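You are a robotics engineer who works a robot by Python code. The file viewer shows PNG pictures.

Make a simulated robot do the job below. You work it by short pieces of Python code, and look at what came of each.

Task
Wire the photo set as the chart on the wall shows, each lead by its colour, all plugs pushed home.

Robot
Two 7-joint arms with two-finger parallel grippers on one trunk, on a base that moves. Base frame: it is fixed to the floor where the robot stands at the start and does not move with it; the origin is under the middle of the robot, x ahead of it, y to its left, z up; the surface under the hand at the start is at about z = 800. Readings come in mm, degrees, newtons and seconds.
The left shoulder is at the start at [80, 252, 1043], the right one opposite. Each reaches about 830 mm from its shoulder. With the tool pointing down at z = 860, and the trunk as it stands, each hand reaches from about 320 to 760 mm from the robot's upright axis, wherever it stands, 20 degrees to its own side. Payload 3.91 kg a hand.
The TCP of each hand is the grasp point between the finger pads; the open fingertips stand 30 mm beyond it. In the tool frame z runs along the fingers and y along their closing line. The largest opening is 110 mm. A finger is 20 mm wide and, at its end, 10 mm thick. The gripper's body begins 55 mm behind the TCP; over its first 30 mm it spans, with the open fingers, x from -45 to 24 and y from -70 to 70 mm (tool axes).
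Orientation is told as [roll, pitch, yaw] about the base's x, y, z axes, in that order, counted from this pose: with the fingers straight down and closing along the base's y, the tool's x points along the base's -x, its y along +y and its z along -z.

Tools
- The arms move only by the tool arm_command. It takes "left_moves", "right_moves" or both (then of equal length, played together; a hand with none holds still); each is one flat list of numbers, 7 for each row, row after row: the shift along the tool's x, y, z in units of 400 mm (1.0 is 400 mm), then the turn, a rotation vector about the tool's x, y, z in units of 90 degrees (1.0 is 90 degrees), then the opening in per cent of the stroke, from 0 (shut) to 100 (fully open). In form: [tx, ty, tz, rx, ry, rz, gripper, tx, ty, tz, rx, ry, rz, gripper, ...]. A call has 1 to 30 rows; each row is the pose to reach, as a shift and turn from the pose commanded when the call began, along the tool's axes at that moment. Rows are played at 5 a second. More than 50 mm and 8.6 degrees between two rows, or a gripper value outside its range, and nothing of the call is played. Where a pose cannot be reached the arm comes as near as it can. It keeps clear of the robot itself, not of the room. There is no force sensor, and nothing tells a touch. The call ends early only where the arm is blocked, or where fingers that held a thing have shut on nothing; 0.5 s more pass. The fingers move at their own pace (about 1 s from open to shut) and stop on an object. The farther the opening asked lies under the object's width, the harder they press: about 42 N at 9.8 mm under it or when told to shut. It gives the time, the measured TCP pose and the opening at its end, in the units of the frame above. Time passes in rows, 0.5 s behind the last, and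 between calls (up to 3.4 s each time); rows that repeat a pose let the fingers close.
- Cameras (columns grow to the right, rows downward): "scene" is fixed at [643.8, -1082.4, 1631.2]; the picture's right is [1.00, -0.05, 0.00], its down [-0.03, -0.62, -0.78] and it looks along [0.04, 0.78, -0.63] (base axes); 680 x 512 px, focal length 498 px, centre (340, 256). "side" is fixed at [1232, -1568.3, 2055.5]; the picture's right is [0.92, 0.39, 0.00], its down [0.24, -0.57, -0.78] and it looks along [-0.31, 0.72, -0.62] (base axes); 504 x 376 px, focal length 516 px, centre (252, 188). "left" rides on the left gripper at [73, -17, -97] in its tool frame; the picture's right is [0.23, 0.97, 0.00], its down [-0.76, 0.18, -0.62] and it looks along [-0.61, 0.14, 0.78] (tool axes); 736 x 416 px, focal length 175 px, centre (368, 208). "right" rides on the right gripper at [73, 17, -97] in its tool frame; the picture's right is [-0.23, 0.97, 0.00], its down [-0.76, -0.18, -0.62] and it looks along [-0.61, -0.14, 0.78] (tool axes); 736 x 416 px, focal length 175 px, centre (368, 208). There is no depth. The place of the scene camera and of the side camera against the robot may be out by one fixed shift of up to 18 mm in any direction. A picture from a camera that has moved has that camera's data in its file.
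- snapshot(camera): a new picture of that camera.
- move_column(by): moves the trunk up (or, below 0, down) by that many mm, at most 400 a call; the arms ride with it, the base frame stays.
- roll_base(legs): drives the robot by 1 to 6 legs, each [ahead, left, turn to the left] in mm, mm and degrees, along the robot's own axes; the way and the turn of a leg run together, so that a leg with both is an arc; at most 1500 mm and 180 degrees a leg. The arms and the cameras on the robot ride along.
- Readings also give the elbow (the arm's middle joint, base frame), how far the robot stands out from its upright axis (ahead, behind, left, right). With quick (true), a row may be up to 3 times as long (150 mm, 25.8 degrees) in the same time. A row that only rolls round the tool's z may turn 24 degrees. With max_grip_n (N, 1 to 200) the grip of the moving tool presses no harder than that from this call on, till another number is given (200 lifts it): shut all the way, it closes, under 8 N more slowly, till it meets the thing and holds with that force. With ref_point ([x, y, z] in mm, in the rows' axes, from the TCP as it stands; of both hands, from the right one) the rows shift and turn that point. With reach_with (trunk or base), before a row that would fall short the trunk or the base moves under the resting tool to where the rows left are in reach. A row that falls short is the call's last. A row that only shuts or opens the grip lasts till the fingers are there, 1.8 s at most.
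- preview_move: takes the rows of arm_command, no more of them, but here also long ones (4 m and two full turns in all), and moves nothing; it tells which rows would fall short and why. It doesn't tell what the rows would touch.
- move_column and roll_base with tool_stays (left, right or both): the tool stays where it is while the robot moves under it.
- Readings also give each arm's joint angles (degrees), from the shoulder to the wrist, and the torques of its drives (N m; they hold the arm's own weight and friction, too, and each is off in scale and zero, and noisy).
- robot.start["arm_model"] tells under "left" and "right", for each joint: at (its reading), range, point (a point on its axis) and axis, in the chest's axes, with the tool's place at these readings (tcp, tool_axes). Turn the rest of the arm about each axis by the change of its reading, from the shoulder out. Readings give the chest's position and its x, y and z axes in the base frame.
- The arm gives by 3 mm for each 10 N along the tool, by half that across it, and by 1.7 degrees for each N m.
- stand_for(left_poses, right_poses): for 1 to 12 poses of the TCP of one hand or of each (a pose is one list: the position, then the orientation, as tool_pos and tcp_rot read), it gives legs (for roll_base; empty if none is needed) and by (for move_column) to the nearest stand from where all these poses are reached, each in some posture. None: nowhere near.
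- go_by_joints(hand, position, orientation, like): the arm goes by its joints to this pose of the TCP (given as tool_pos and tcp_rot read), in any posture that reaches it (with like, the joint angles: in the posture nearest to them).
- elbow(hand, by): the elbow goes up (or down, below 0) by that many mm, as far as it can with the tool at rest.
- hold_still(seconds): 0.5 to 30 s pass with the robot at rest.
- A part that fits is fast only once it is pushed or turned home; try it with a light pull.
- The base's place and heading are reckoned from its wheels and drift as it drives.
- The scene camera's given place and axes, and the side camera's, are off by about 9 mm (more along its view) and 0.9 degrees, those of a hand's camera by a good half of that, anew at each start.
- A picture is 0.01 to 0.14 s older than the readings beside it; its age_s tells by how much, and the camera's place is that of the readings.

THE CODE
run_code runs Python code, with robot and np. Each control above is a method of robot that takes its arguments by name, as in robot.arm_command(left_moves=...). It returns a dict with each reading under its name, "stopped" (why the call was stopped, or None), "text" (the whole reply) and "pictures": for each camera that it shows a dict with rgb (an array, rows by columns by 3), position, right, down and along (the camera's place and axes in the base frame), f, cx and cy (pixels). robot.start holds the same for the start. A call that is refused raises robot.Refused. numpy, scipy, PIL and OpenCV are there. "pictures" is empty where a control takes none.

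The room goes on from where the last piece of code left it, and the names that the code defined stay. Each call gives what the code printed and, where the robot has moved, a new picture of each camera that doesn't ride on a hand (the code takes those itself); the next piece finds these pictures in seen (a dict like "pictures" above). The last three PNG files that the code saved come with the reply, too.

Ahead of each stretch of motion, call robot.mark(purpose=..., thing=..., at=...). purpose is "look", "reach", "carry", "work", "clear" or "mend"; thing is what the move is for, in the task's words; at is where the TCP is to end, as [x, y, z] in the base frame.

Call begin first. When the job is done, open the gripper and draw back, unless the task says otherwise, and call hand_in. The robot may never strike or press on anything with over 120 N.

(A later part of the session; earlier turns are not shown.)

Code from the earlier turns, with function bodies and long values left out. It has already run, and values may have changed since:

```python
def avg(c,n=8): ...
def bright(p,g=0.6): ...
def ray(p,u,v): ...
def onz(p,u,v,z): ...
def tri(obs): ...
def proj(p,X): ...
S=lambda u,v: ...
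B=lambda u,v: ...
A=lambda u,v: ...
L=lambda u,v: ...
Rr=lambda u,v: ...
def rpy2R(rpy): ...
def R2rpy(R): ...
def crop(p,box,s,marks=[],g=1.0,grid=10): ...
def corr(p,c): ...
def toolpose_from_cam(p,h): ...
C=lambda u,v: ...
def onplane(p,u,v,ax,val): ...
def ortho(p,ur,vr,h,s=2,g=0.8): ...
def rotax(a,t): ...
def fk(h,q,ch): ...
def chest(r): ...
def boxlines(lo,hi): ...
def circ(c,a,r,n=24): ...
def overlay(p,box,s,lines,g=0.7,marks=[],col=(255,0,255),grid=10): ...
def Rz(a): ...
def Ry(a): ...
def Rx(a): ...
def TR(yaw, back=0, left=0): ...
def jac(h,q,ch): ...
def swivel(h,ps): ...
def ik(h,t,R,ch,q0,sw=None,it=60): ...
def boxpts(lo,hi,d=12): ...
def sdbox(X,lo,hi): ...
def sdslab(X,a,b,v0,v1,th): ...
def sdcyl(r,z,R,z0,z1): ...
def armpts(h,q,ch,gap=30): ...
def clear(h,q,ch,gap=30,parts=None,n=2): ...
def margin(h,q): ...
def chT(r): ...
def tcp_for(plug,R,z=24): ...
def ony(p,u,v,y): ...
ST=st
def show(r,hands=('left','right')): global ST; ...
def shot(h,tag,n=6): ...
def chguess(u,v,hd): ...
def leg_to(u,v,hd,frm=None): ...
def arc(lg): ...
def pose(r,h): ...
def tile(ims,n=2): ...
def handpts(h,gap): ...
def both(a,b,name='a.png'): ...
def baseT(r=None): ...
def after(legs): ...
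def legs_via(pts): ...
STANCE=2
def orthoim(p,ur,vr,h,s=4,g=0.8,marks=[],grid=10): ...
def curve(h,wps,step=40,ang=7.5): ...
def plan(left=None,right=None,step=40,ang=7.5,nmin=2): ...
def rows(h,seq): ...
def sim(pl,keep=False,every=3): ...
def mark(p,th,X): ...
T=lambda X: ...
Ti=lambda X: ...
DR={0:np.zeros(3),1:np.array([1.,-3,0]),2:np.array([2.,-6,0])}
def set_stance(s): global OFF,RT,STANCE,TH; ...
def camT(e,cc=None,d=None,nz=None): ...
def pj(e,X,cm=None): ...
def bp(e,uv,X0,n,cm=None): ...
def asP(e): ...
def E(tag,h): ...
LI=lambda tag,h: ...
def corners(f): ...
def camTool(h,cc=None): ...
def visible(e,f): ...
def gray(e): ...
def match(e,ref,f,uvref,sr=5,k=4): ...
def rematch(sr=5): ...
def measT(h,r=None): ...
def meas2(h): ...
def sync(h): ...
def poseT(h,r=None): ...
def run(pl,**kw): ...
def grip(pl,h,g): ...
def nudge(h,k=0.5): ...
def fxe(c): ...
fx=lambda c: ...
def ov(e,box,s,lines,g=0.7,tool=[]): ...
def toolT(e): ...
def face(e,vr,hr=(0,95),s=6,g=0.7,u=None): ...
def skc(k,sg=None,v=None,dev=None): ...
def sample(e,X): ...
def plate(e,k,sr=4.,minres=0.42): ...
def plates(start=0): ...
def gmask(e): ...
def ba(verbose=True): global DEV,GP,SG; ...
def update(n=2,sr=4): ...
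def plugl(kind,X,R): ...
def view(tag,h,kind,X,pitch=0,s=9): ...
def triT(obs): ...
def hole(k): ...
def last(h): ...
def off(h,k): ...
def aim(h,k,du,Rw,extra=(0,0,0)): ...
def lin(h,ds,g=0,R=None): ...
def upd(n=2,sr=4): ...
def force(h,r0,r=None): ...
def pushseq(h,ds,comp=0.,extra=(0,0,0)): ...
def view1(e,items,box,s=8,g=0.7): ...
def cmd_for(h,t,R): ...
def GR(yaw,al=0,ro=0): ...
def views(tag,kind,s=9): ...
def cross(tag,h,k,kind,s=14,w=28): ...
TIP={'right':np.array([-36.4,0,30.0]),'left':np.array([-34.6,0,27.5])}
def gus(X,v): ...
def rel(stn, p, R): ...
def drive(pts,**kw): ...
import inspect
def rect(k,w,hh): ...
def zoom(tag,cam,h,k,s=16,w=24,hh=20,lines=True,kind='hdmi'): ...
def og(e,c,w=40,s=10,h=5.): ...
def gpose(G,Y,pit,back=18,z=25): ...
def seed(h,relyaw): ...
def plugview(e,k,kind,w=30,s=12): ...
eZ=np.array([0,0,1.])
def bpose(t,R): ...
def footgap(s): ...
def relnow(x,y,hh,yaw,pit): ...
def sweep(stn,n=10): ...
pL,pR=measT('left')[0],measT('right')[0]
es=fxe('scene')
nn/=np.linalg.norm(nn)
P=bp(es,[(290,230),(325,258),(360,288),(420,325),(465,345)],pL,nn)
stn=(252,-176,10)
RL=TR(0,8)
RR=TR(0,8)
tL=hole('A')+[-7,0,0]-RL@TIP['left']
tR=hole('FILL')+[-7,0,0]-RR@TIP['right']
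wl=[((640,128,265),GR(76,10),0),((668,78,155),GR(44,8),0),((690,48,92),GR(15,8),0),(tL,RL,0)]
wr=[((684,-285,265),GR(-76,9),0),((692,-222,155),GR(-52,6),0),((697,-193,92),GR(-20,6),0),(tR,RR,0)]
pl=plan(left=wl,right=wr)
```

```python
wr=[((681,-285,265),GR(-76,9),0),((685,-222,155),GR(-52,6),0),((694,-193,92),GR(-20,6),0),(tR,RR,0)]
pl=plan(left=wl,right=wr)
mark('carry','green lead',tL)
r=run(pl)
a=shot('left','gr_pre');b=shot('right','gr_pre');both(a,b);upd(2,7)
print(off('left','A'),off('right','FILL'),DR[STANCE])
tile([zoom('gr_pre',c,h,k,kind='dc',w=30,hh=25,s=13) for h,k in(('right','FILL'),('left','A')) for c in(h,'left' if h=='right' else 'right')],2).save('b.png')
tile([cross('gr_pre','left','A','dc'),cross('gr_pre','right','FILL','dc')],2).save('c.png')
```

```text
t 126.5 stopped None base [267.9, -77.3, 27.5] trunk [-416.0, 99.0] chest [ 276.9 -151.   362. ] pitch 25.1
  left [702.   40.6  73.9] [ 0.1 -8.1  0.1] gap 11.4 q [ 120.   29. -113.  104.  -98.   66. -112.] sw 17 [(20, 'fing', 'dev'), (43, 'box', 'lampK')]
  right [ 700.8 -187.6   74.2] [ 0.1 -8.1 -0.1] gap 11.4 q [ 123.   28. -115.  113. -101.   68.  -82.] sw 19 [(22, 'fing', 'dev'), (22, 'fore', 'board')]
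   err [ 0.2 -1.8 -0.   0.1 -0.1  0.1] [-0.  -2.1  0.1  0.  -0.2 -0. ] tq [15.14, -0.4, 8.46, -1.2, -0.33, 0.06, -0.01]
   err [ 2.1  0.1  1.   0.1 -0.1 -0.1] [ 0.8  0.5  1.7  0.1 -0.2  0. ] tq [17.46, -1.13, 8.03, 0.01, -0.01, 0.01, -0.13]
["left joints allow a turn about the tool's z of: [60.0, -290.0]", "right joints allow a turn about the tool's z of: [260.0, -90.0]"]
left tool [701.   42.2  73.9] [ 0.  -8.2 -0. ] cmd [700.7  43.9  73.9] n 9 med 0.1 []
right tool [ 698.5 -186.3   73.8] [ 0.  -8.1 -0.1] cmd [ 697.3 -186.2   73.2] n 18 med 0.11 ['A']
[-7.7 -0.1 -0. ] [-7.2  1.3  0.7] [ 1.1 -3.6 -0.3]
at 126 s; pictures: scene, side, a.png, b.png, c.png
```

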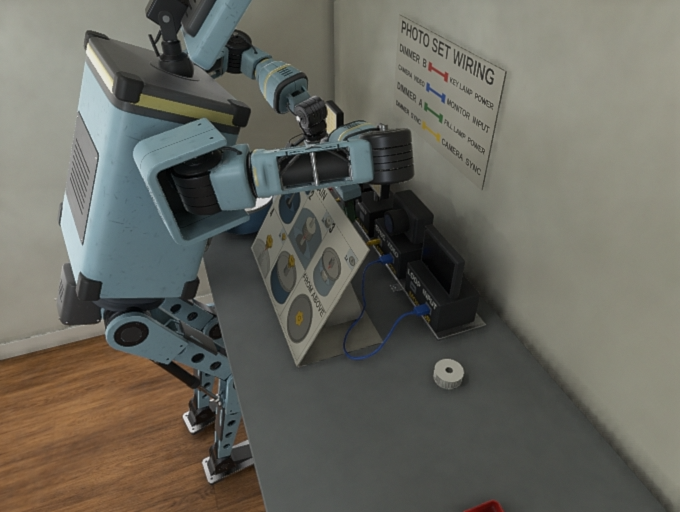

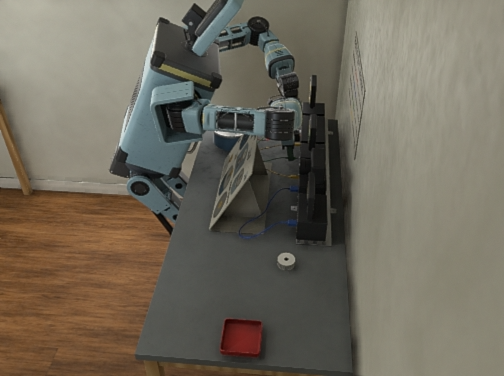

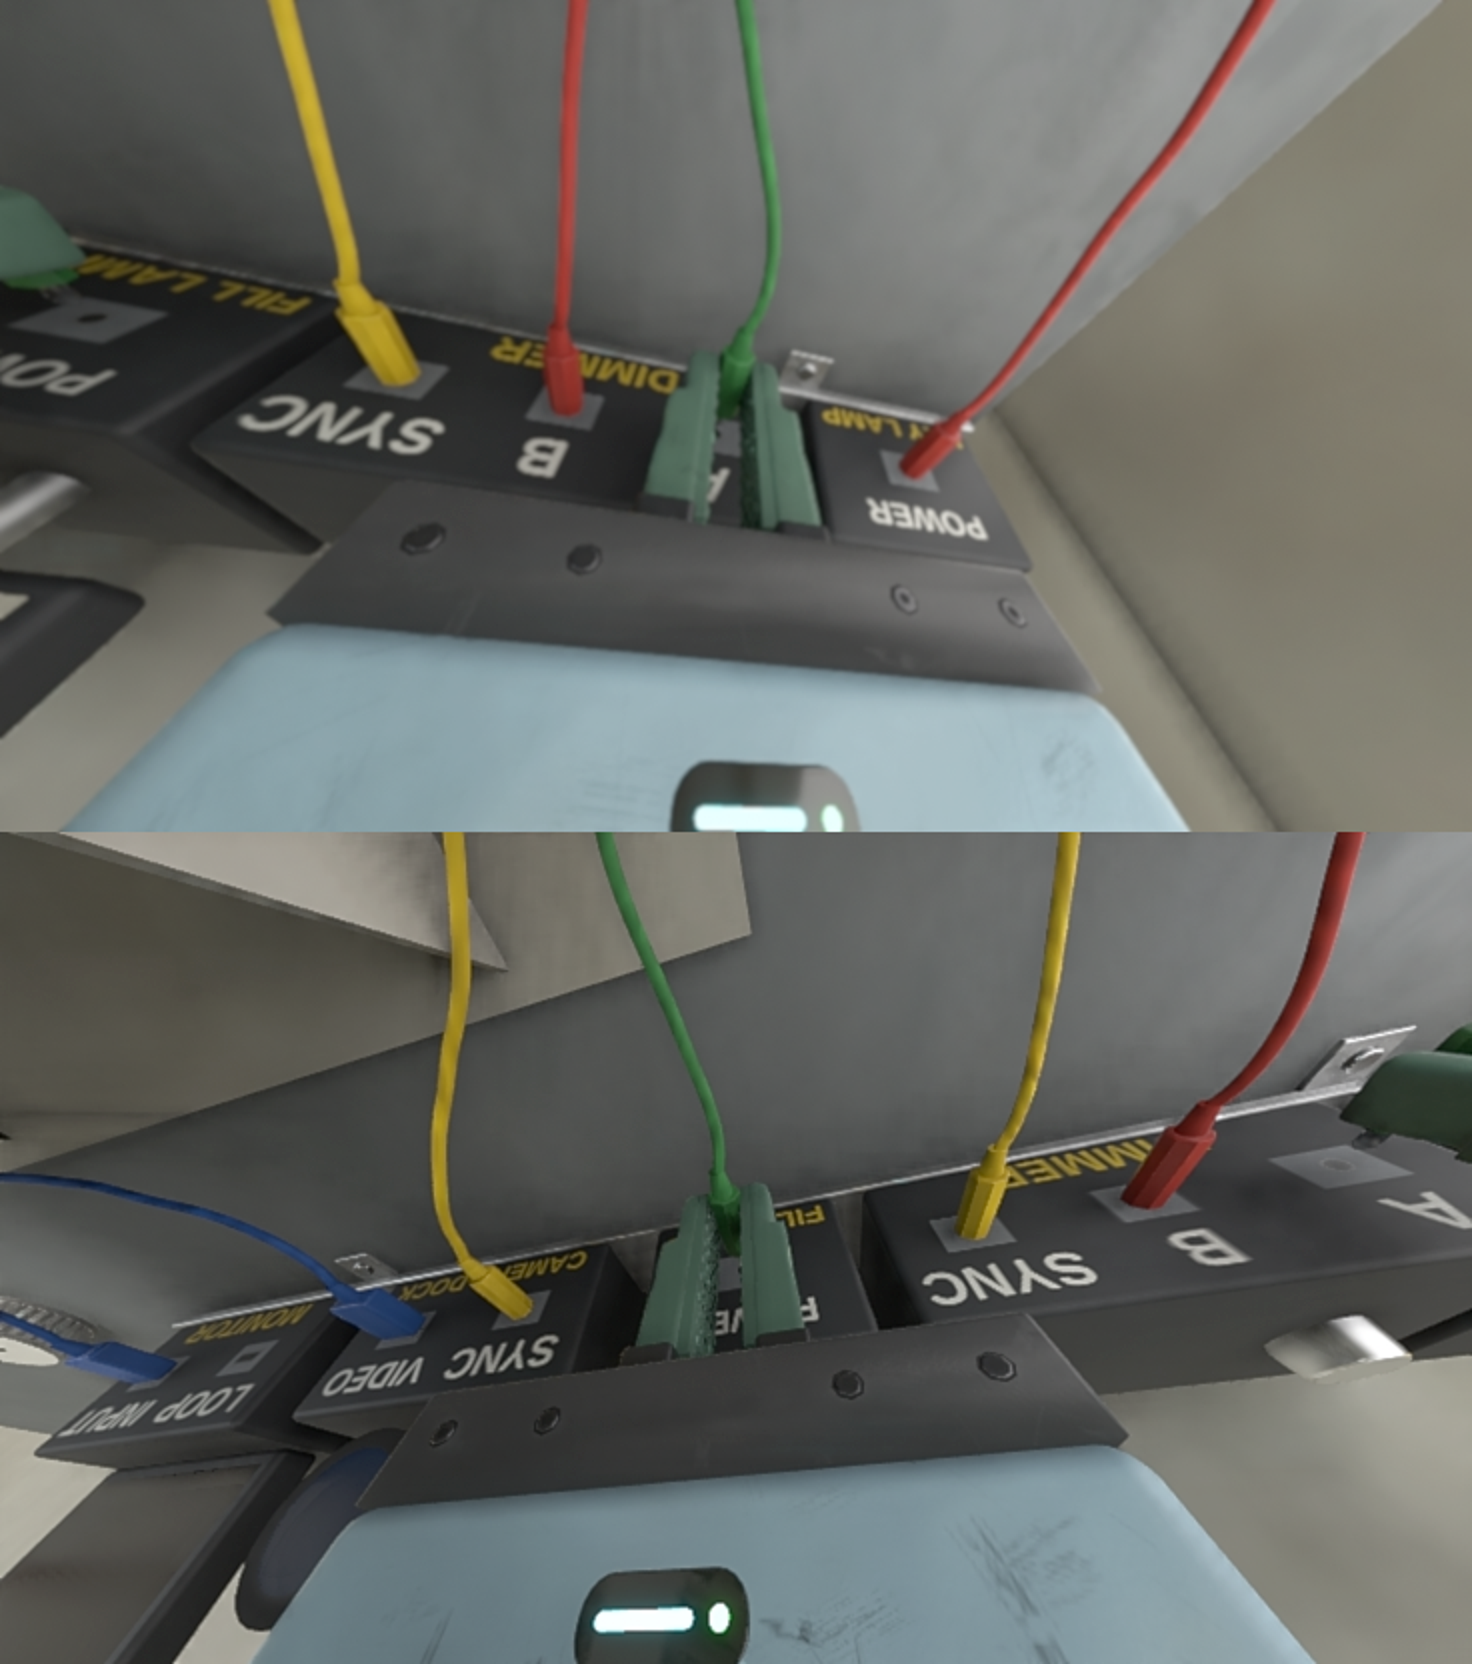

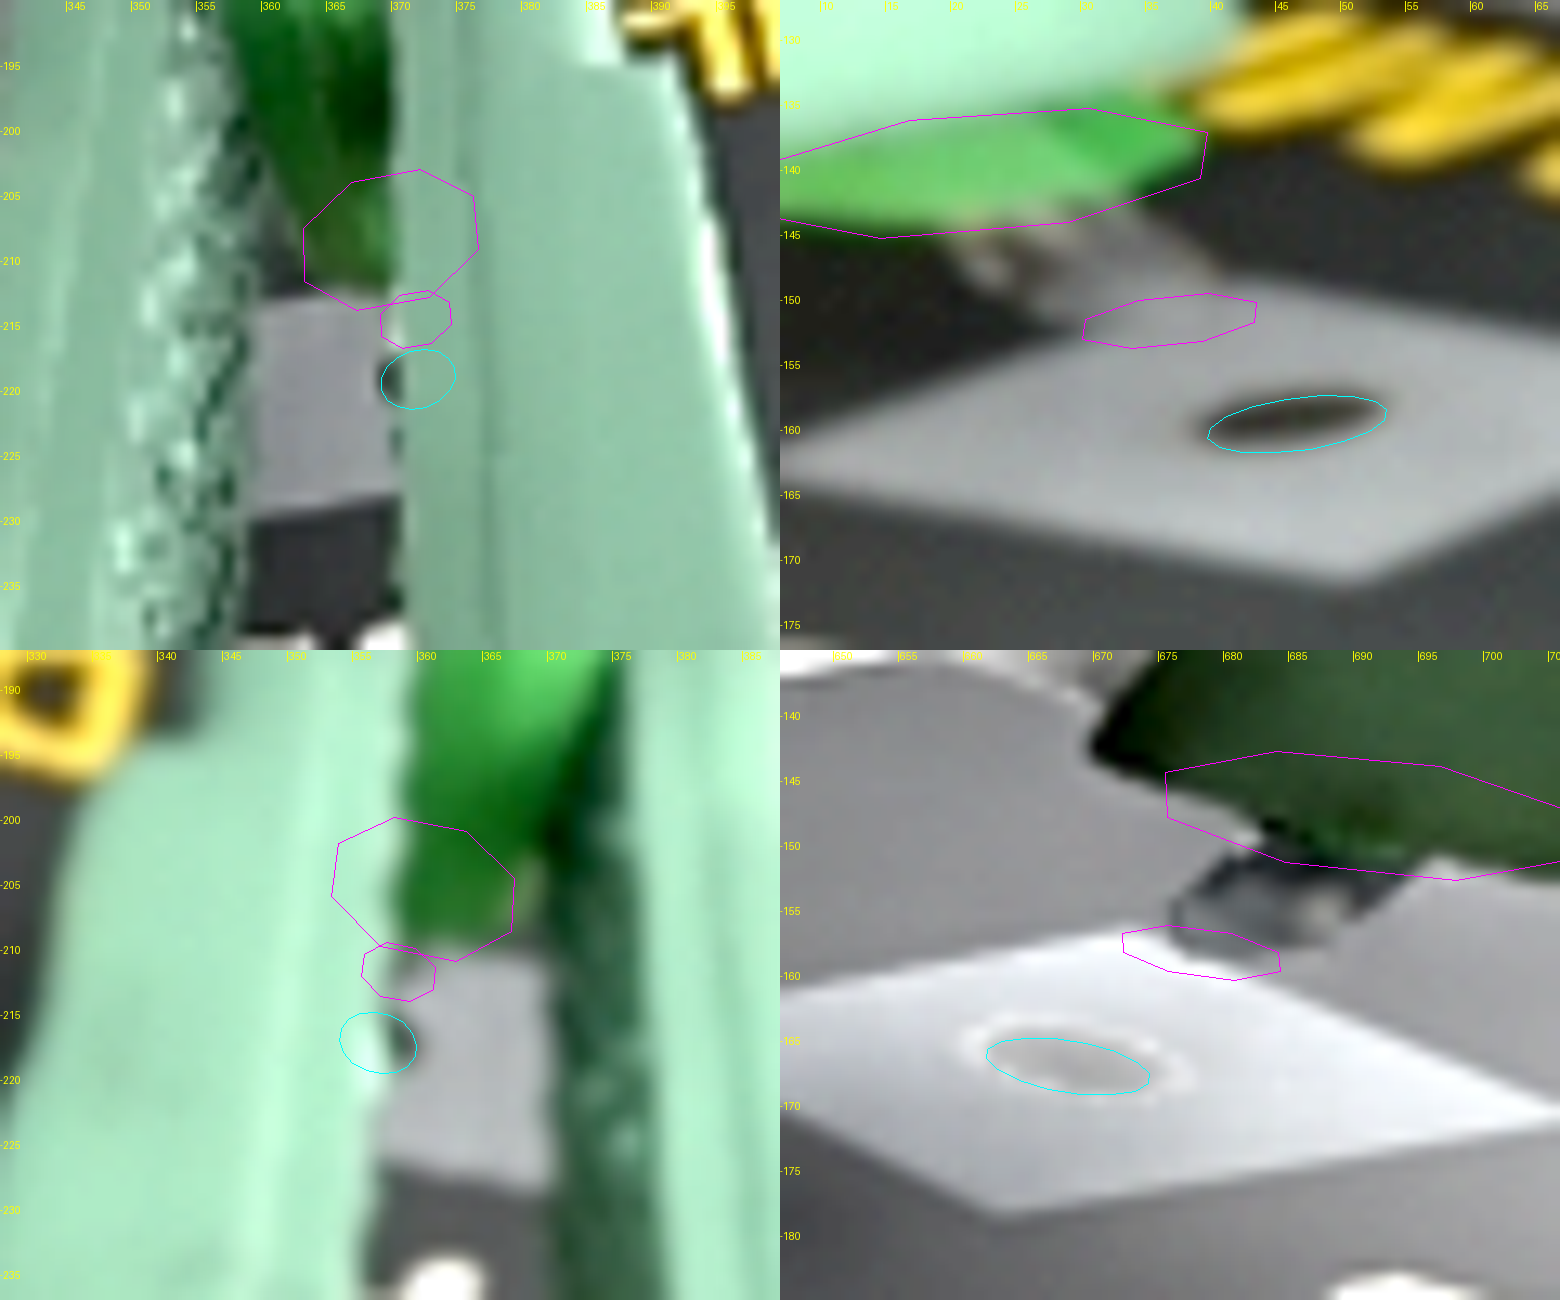

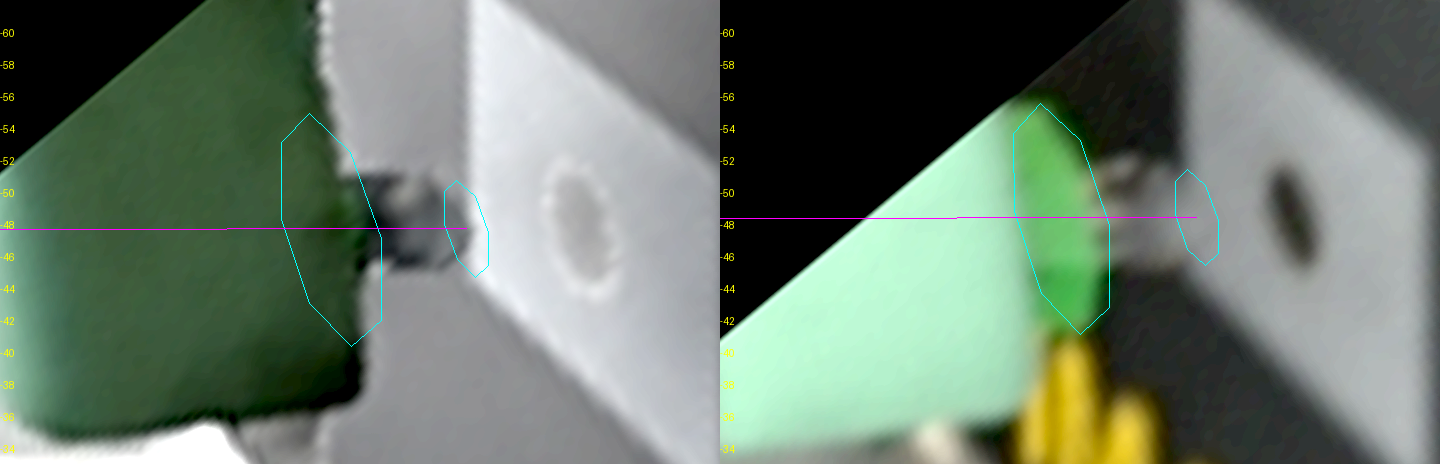

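```python
TIP['left']=TIP['left']+RL.T@[-1.2,0,0.3];TIP['right']=TIP['right']+RR.T@[-0.6,0.1,0.2]
aL=aim('left','A',-2.0,RL,(0,-0.4,0));aR=aim('right','FILL',-2.0,RR)
mark('work','green lead plugs into dimmer A and fill lamp POWER',hole('A')+[8.5,0,0]-RL@TIP['left'])
r=run({h:[((poseT(h)[0]*0.35+x[0]*0.65),x[1],0),(*x,0)] for h,x in(('left',aL),('right',aR))})
a=shot('left','gr_a');b=shot('right','gr_a');upd(2,4);F0=ST
print(off('left','A'),off('right','FILL'))
def gv(tag):
    tile([zoom(tag,c,h,k,kind='dc',w=26,hh=20,s=14) for h,k in(('right','FILL'),('left','A')) for c in(h,'left' if h=='right' else 'right')],2).save('b.png')
    tile([cross(tag,'left','A','dc'),cross(tag,'right','FILL','dc')],2).save('c.png')
gv('gr_a')
```

```text
t 127.3 stopped None base [267.9, -77.3, 27.5] trunk [-416.0, 99.0] chest [ 275.6 -148.3  360.5] pitch 25.2
  left [709.3  42.   73.6] [ 0.1 -8.1  0. ] gap 11.4 q [ 120.   28. -112.  103.  -98.   66. -114.] sw 17 [(14, 'fing', 'dev'), (39, 'box', 'lampK')]
  right [ 703.7 -187.3   71.2] [ 0.  -8.1 -0.2] gap 11.4 q [ 124.   28. -116.  112. -100.   67.  -83.] sw 20 [(19, 'fing', 'dev'), (23, 'fore', 'board')]
   err [ 1.7 -1.5 -0.1  0.1 -0.3  0.1] [ 0.4 -0.6 -0.9  0.1 -0.3 -0.1] tq [15.49, -0.11, 8.5, -1.08, -0.32, 0.03, 0.08]
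   err [ 0.5  0.4 -1.2  0.  -0.2 -0.2] [-0.2 -0.4  0.9 -0.  -0.3 -0.2] tq [17.41, -1.71, 8.13, -0.07, -0.15, -0.06, 0.1]
["left joints allow a turn about the tool's z of: [50.0, -290.0]", "right joints allow a turn about the tool's z of: [260.0, -90.0]"]
left tool [708.2  42.8  73.8] [ 0.  -8.1 -0.1] cmd [707.5  43.5  73.7] n 10 med 0.1 []
right tool [ 703.4 -188.2   72.2] [-0.  -8.2 -0.2] cmd [ 703.1 -187.7   72.4] n 20 med 0.13 []
[-1.7  0.5  0.2] [-2.8 -0.4 -0.7]
Traceback (most recent call last):
  File "code111", line 10, in <module>
    gv('gr_a')
    ~~^^^^^^^^
  File "code111", line 8, in gv
    tile([zoom(tag,c,h,k,kind='dc',w=26,hh=20,s=14) for h,k in(('right','FILL'),('left','A')) for c in(h,'left' if h=='right' else 'right')],2).save('b.png')
          ~~~~^^^^^^^^^^^^^^^^^^^^^^^^^^^^^^^^^^^^^
  File "code83", line 6, in zoom
    a=e['p']['rgb'][box[1]:box[3],box[0]:box[2]].astype(float);lo,hi=np.percentile(a,[0.5,99]);a=(255*np.clip((a-lo)/(hi-lo),0,1)**0.75).astype(np.uint8)
                                                                     ~~~~~~~~~~~~~^^^^^^^^^^^^
IndexError: index -1 is out of bounds for axis 0 with size 0
at 127 s; pictures: scene, side
```

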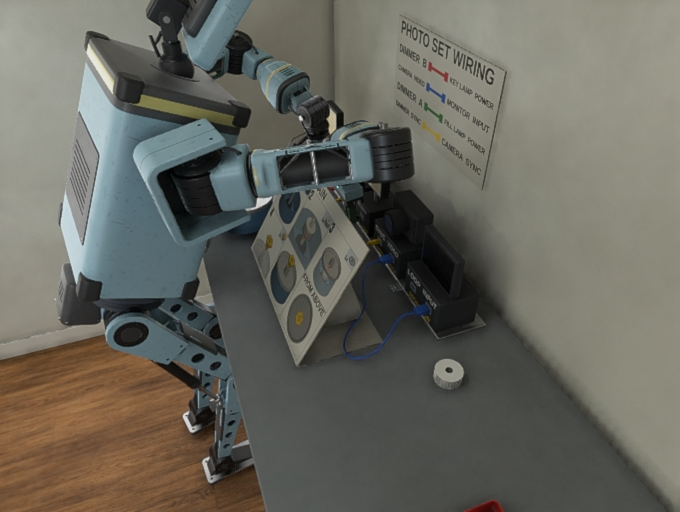

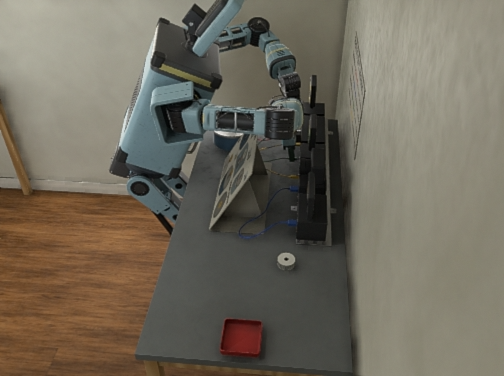

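```python
src=inspect.getsource(zoom).replace(".astype(int);box=",".astype(int);c=np.clip(c,[w,hh],[736-w,416-hh]);box=");exec(src)
gv('gr_a')
```

```text
at 127 s; pictures: b.png, c.png
```

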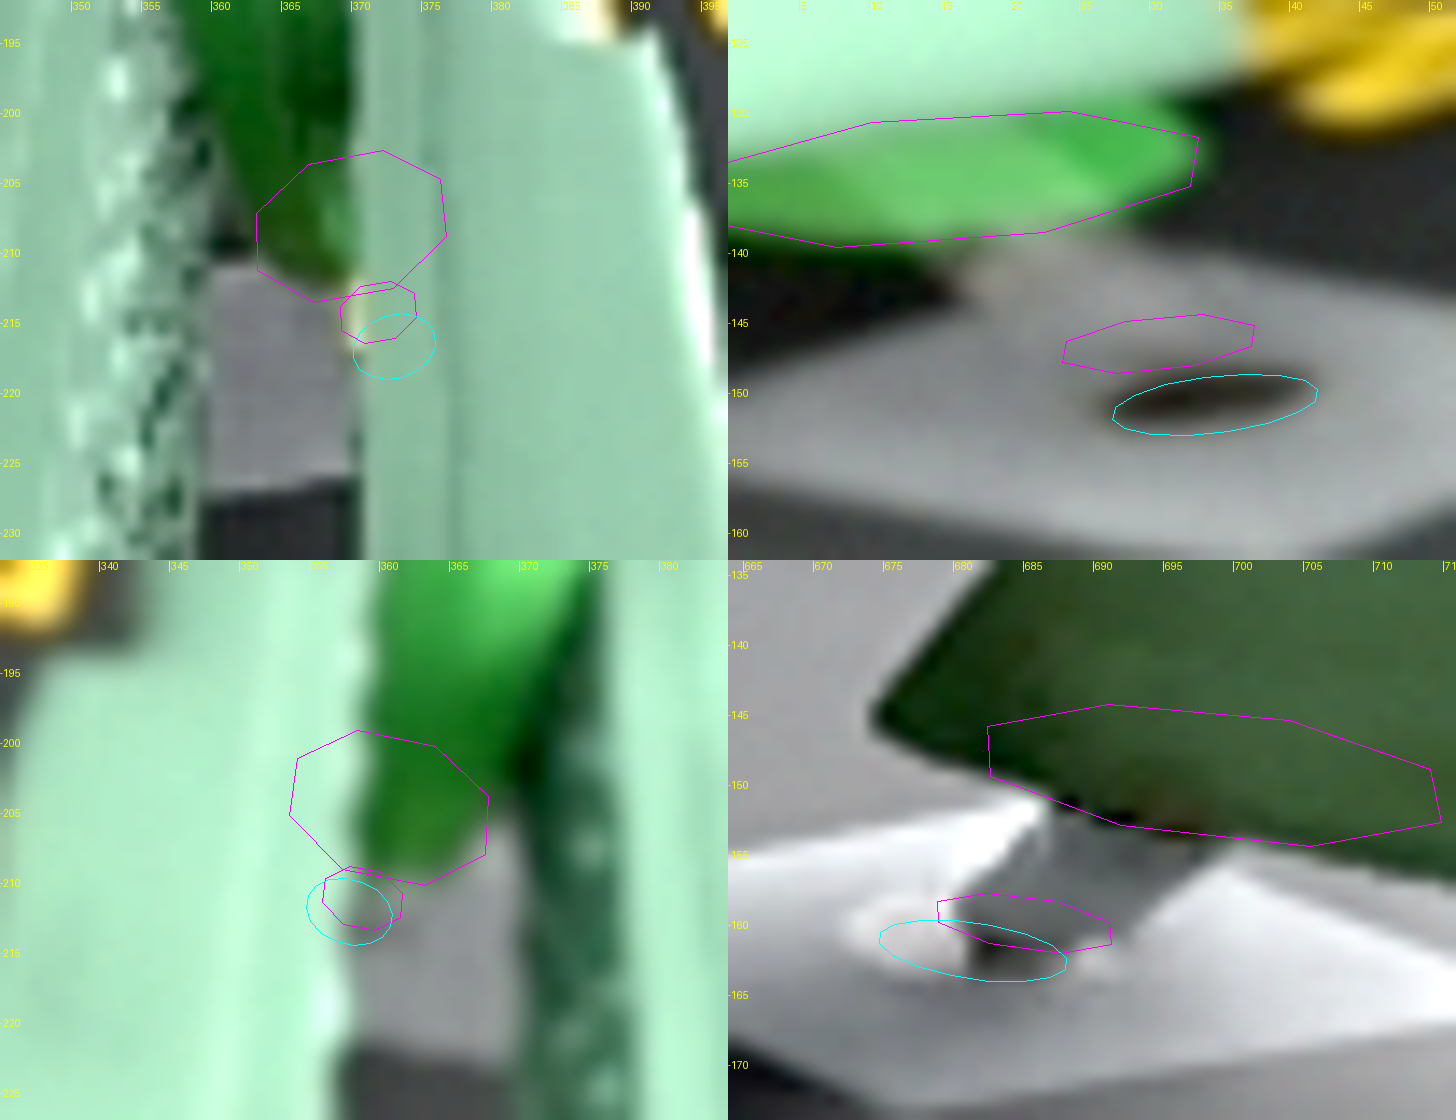

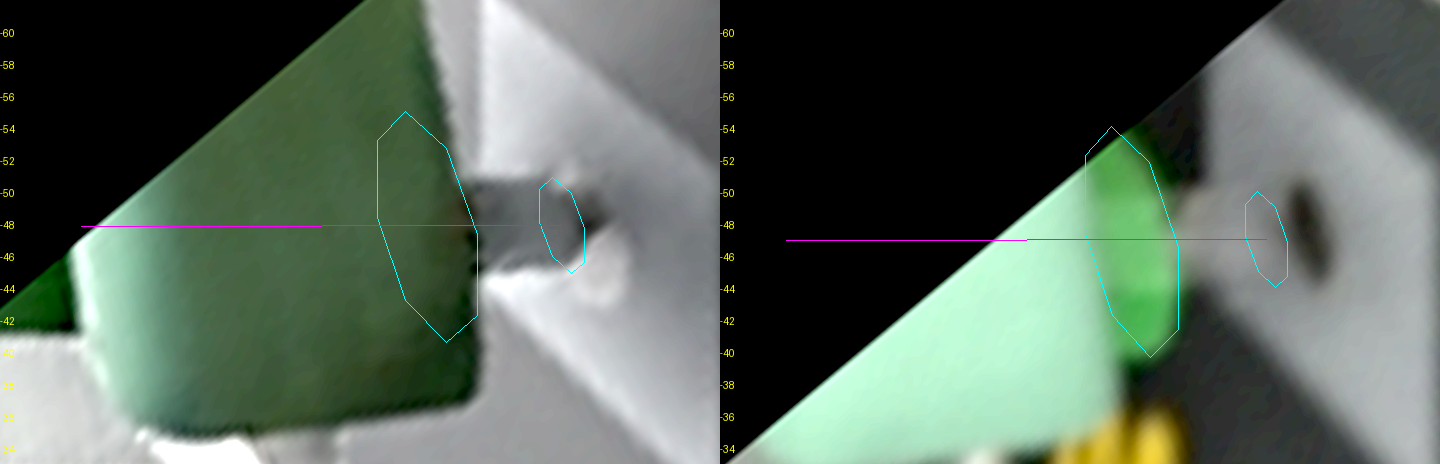

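```python
r=run({'left':pushseq('left',[0.6,1.8,3.5,6,8.5],0.3,(0,-0.35,-0.2)),'right':pushseq('right',[1.2,2.8,4.5,7,9.5],0.3,(0,0.35,0.6))})
a=shot('left','gr_b');b=shot('right','gr_b');upd(2,4)
print(off('left','A'),off('right','FILL'),force('left',F0),force('right',F0));gv('gr_b')
```

```text
t 128.5 stopped None base [267.7, -77.4, 27.5] trunk [-416.0, 99.0] chest [ 272.7 -147.   359.8] pitch 25.1
  left [713.   42.3  73.5] [ 0.2 -7.7  0. ] gap 11.4 q [ 120.   27. -112.  101.  -97.   67. -115.] sw 17 [(12, 'fing', 'dev'), (36, 'box', 'lampK')]
  right [ 710.  -186.6   73.8] [-0.2 -7.7 -0.1] gap 11.4 q [ 123.   28. -116.  111.  -99.   67.  -85.] sw 20 [(15, 'fing', 'dev'), (21, 'box', 'lampF')]
   err [-2.9 -0.9  0.1  0.2  0.4  0.1] [-3.1 -0.3  0.9  0.2  0.4  0.2] tq [16.65, -1.05, 10.11, -3.39, -1.21, -0.67, -0.03]
   err [-2.4  0.8  1.  -0.2  0.5 -0.1] [-3.5  0.3  1.5 -0.1  0.3 -0.2] tq [19.0, 0.14, 8.42, -2.83, -1.04, -0.14, -0.04]
["left joints allow a turn about the tool's z of: [50.0, -290.0]", "right joints allow a turn about the tool's z of: [260.0, -80.0]"]
left tool [712.8  42.   73.7] [ 0.2 -7.7  0.1] cmd [715.9  42.9  73.4] n 11 med 0.08 []
right tool [ 709.2 -187.5   73.2] [-0.1 -7.8 -0.1] cmd [ 712.4 -187.6   72.8] n 21 med 0.1 []
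[ 2.7 -0.2 -0.1] [2.8 0.3 0.1] [ 5.9 -1.2 -0.3] [ 5.3  0.5 -0.9]
at 128 s; pictures: scene, side, b.png, c.png
```

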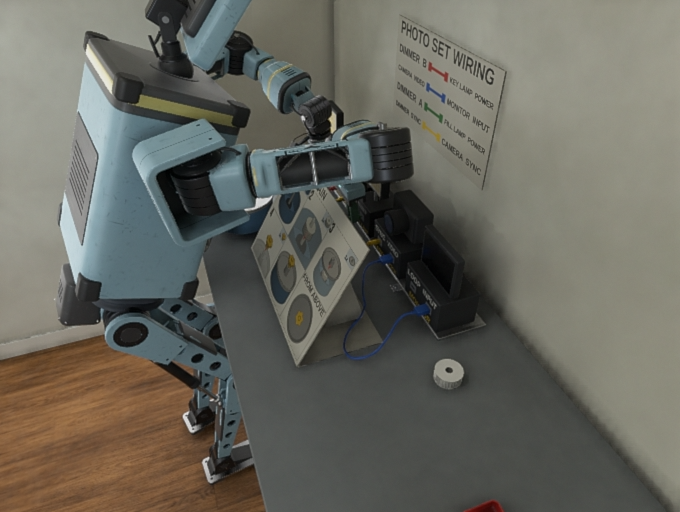

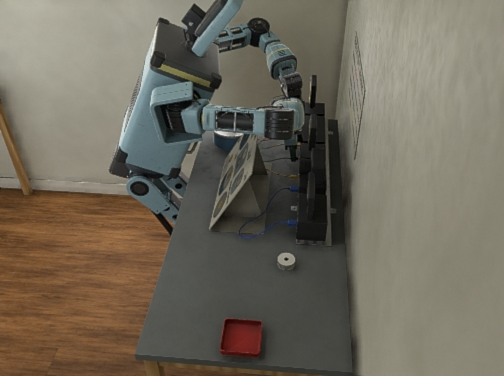

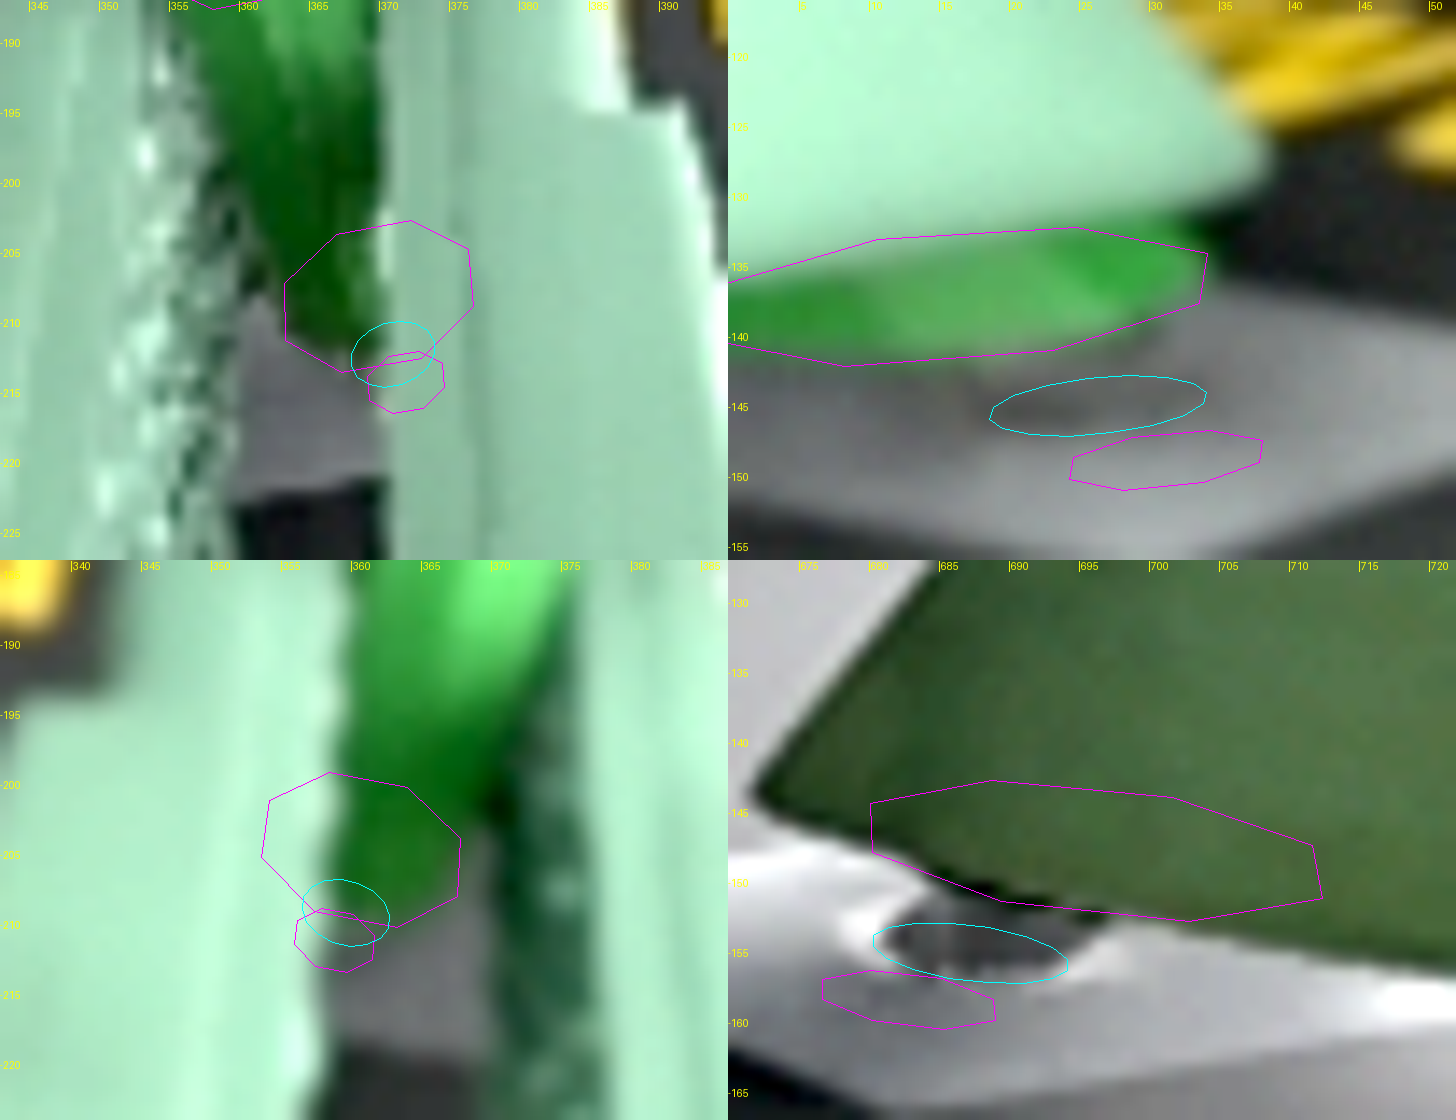

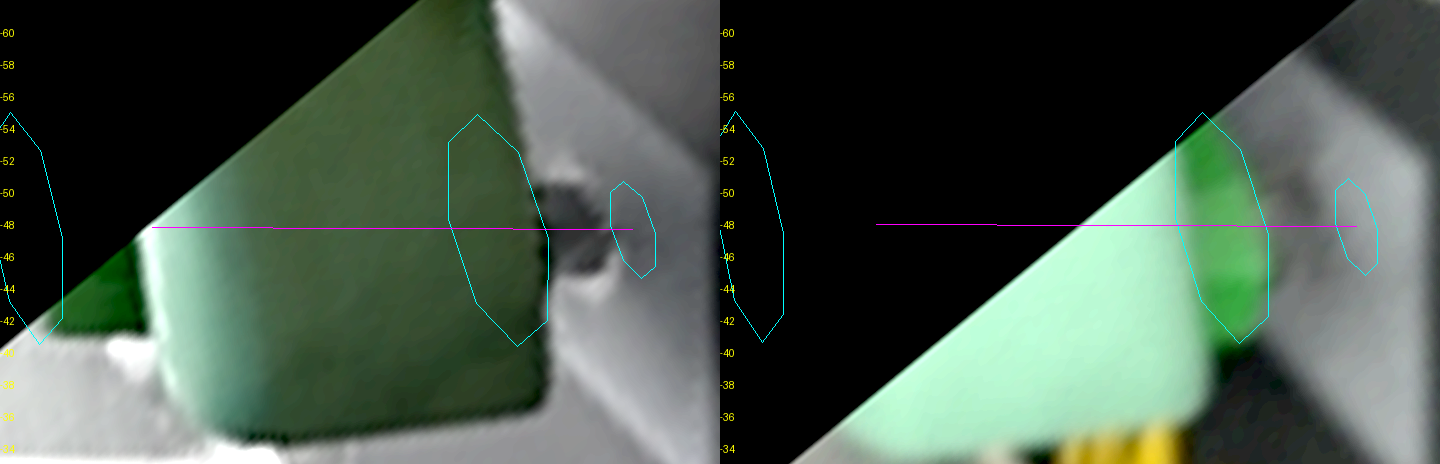

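```python
ds=[3,6,9,12,14.5,16.5]
r=run({'left':pushseq('left',ds,1.6,(0,-0.3,0)),'right':pushseq('right',ds,1.6,(0,0,0))})
a=shot('left','gr_c');b=shot('right','gr_c');upd(2,4)
print(off('left','A'),off('right','FILL'),force('left',F0),force('right',F0));gv('gr_c')
tile([ov(E(t,h),(340,155,390,225),8,[],0.6,tool=plugl('dc',TIP[h]+Ry(8)@[8.5,0,0],Ry(8))) for h in('left','right') for t in('gr_a','gr_c')],4).save('a.png')
```

```text
t 129.8 stopped None base [267.5, -77.5, 27.5] trunk [-416.0, 99.0] chest [ 270.7 -148.4  360.9] pitch 24.9
  left [718.8  41.4  73.2] [ 0.4 -7.9 -0.1] gap 11.4 q [ 120.   26. -112.   99.  -97.   67. -116.] sw 17 [(3, 'fing', 'dev'), (31, 'rail', 'lampK')]
  right [ 715.5 -188.2   73.3] [-0.4 -8.3  0.3] gap 11.4 q [ 123.   28. -116.  109.  -99.   67.  -87.] sw 20 [(6, 'fing', 'dev'), (14, 'box', 'lampF')]
   err [-12.8  -1.2   0.6   0.4   1.8   0. ] [-13.9  -0.5   0.1   0.4   1.7   0.1] tq [21.66, -1.23, 13.72, -8.24, -4.15, -2.96, 0.03]
   err [-12.7  -0.6   1.3  -0.4   1.5   0.2] [-13.4   0.9   1.7  -0.4   1.3   0.3] tq [24.35, 3.72, 9.52, -9.49, -4.7, -0.42, -0.12]
["left joints allow a turn about the tool's z of: [50.0, -290.0]", "right joints allow a turn about the tool's z of: [280.0, -80.0]"]
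left tool [718.4  41.9  73.5] [ 0.4 -8.   0. ] cmd [731.6  42.6  72.6] n 10 med 0.09 []
right tool [ 715.1 -187.6   72.9] [-0.4 -8.4  0.3] cmd [ 728.1 -187.7   71.9] n 22 med 0.09 ['DS']
[ 8.5 -0.2 -0.1] [9.  0.2 0.2] [24.3 -4.2 -1.2] [24.1  2.6 -2.7]
at 130 s; pictures: scene, side, b.png, c.png, a.png
```

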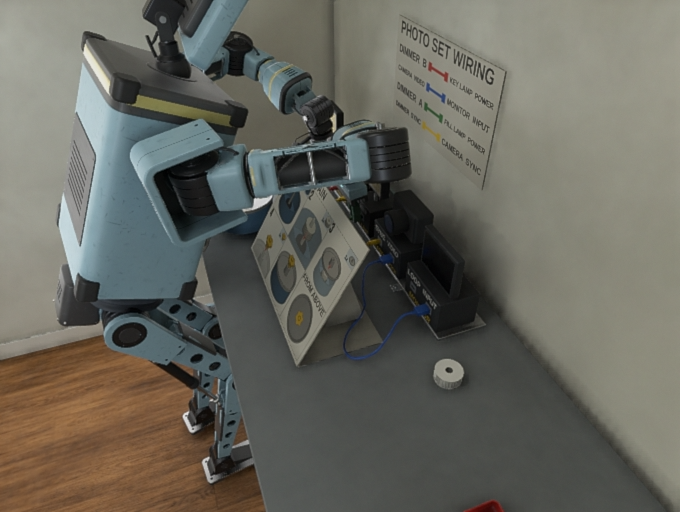

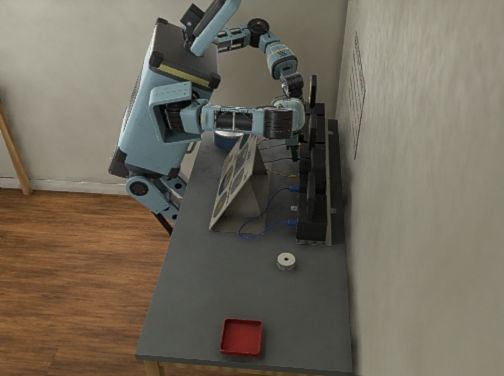

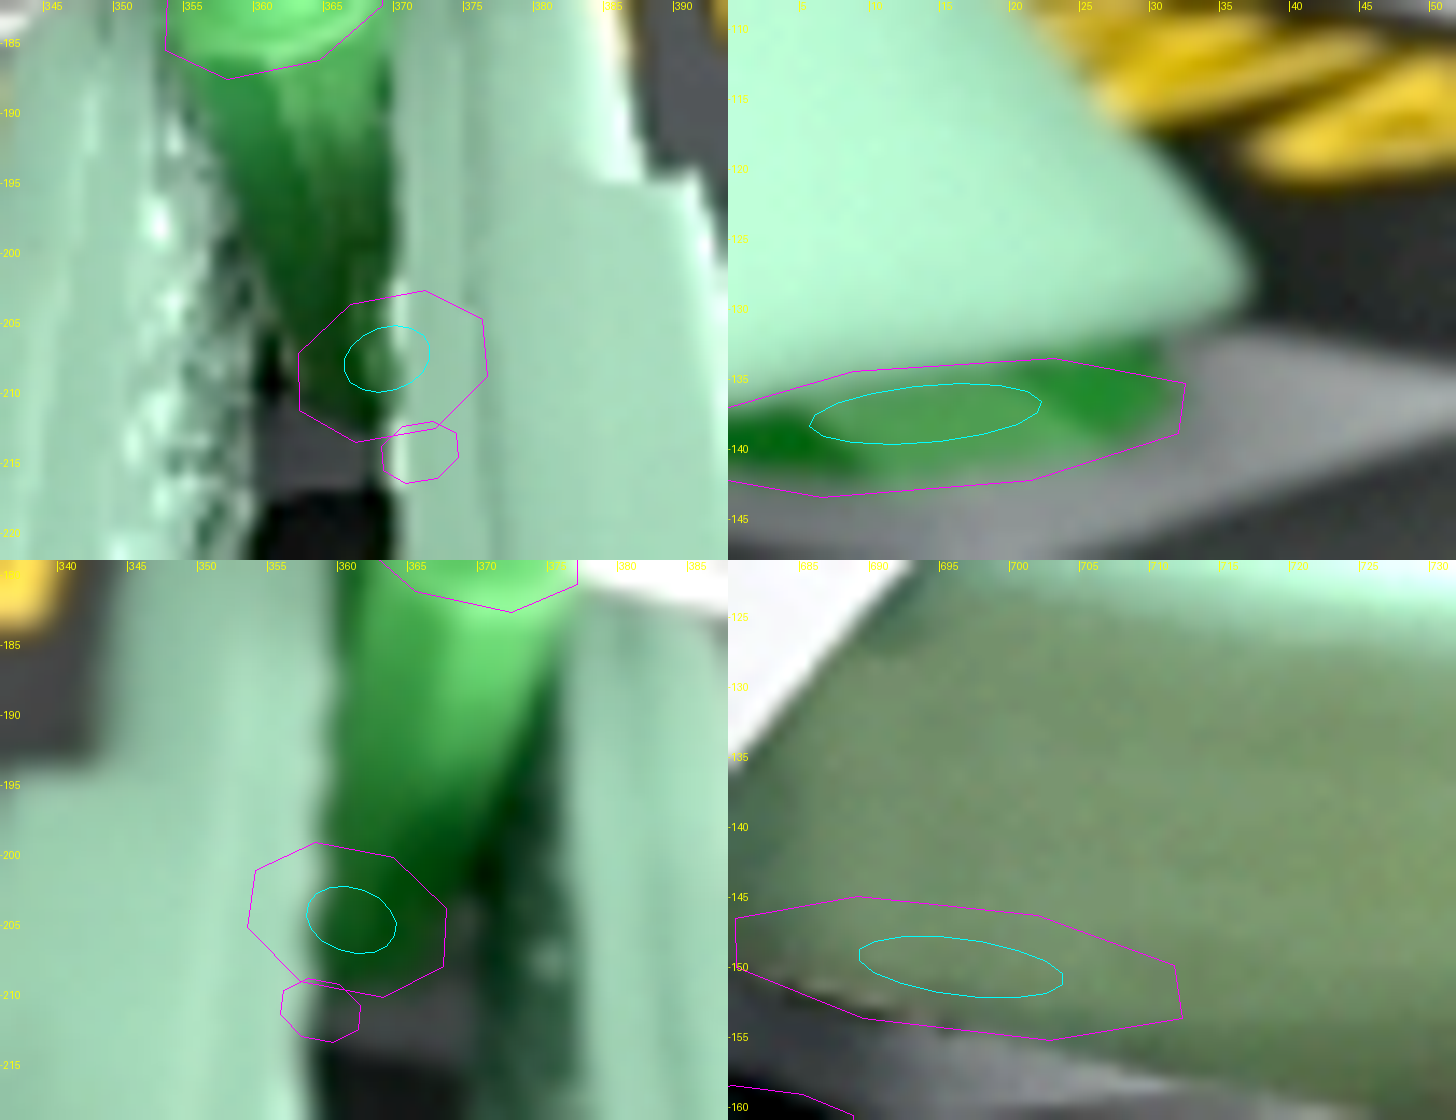

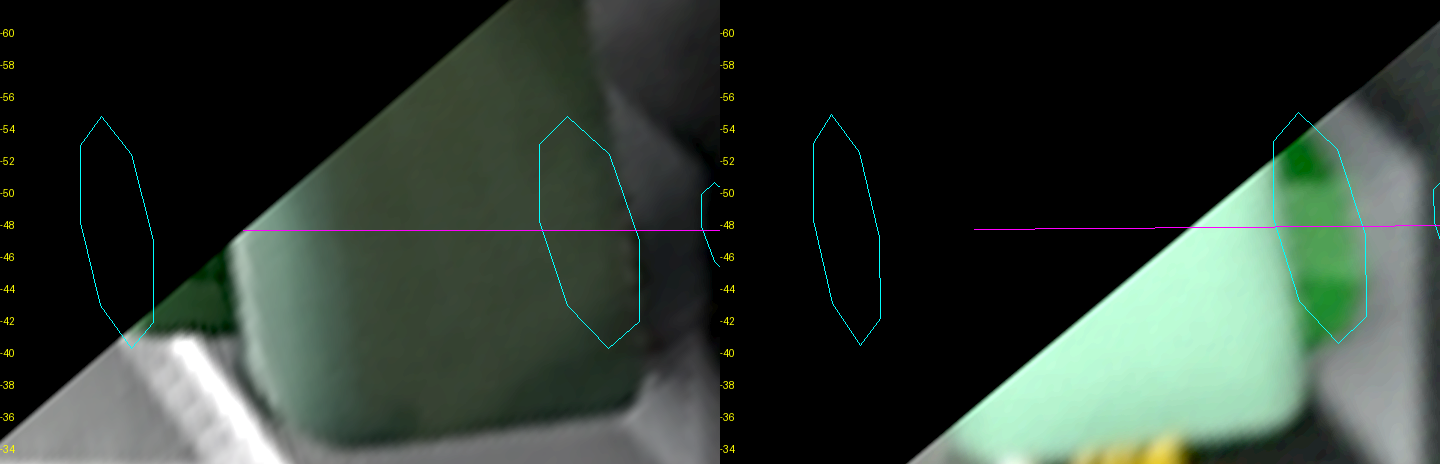

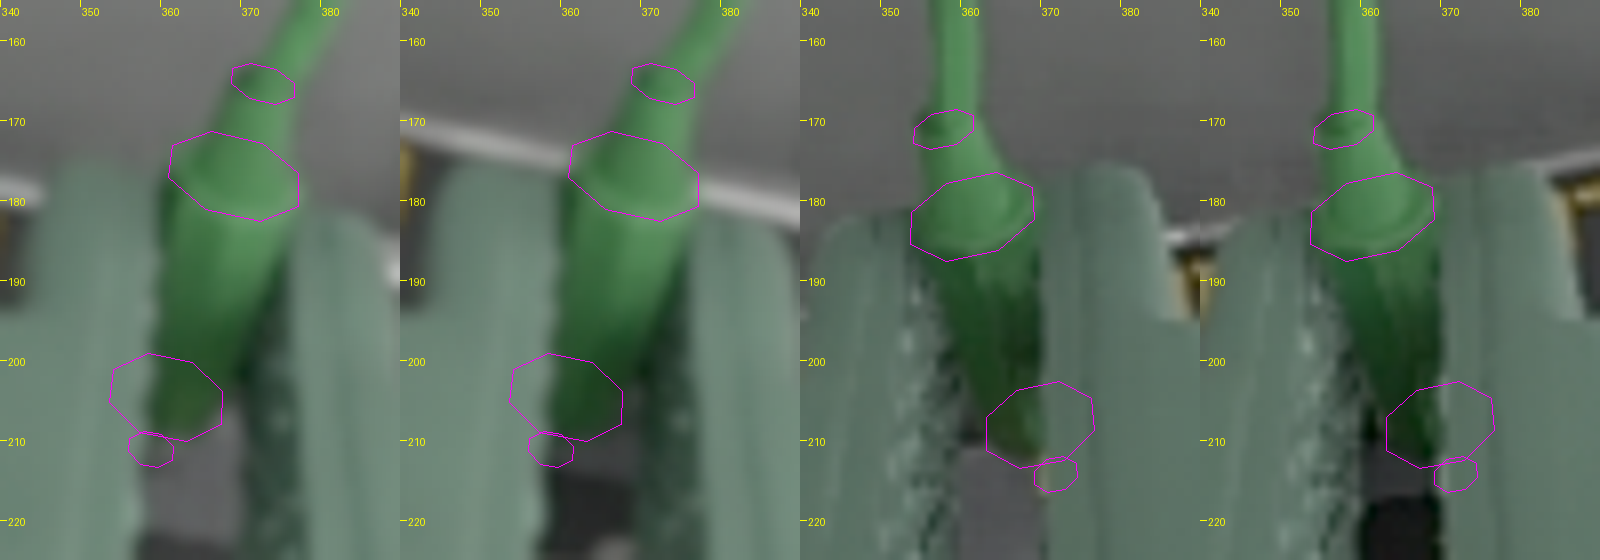

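```python
ds=[-4.5,-9.5,-13.5,-16.8]
mark('work','green lead plugs, light pull to check',poseT('left')[0]+[-16.8,0,0])
r=run({'left':pushseq('left',ds,-2.0,(0,-0.3,0)),'right':pushseq('right',ds,-1.9,(0,0,0))})
a=shot('left','gr_e');b=shot('right','gr_e');upd(2,4)
print(off('left','A'),off('right','FILL'),force('left',F0),force('right',F0));gv('gr_e')
```

```text
t 131.0 stopped None base [268.3, -77.3, 27.5] trunk [-416.0, 99.0] chest [ 277.5 -148.9  360.7] pitch 25.3
  left [718.6  41.7  73.2] [ 0.1 -8.1 -0.2] gap 11.4 q [ 121.   27. -113.  101.  -96.   66. -115.] sw 18 [(4, 'fing', 'dev'), (31, 'rail', 'lampK')]
  right [ 715.7 -188.2   73.4] [-0.1 -8.  -0.1] gap 11.4 q [ 123.   28. -116.  110.  -99.   68.  -86.] sw 19 [(7, 'fing', 'dev'), (13, 'box', 'lampF')]
   err [ 2.9 -0.6 -0.4  0.1 -0.4 -0.1] [ 2.2  0.1 -0.4  0.1 -0.4 -0.1] tq [16.73, -1.45, 9.23, 0.82, 0.6, 0.54, 0.03]
   err [ 3.5 -0.5  0.4 -0.1 -0.1 -0.1] [ 3.3 -0.6  1.1 -0.2 -0.2 -0.1] tq [17.42, -1.95, 7.54, 0.38, -0.1, -0.4, -0.07]
["left joints allow a turn about the tool's z of: [50.0, -290.0]", "right joints allow a turn about the tool's z of: [260.0, -80.0]"]
left tool [718.2  42.2  73.6] [ 0.  -8.1 -0.1] cmd [715.6  42.4  73.5] n 10 med 0.07 []
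right tool [ 715.2 -187.6   73.1] [-0.2 -8.   0. ] cmd [ 712.1 -187.6   73. ] n 22 med 0.05 ['DS']
[ 8.4 -0.2 -0. ] [9.  0.2 0.1] [-6.5 -0.   6. ] [-0.1  1.4 -2. ]
at 131 s; pictures: scene, side, b.png, c.png
```

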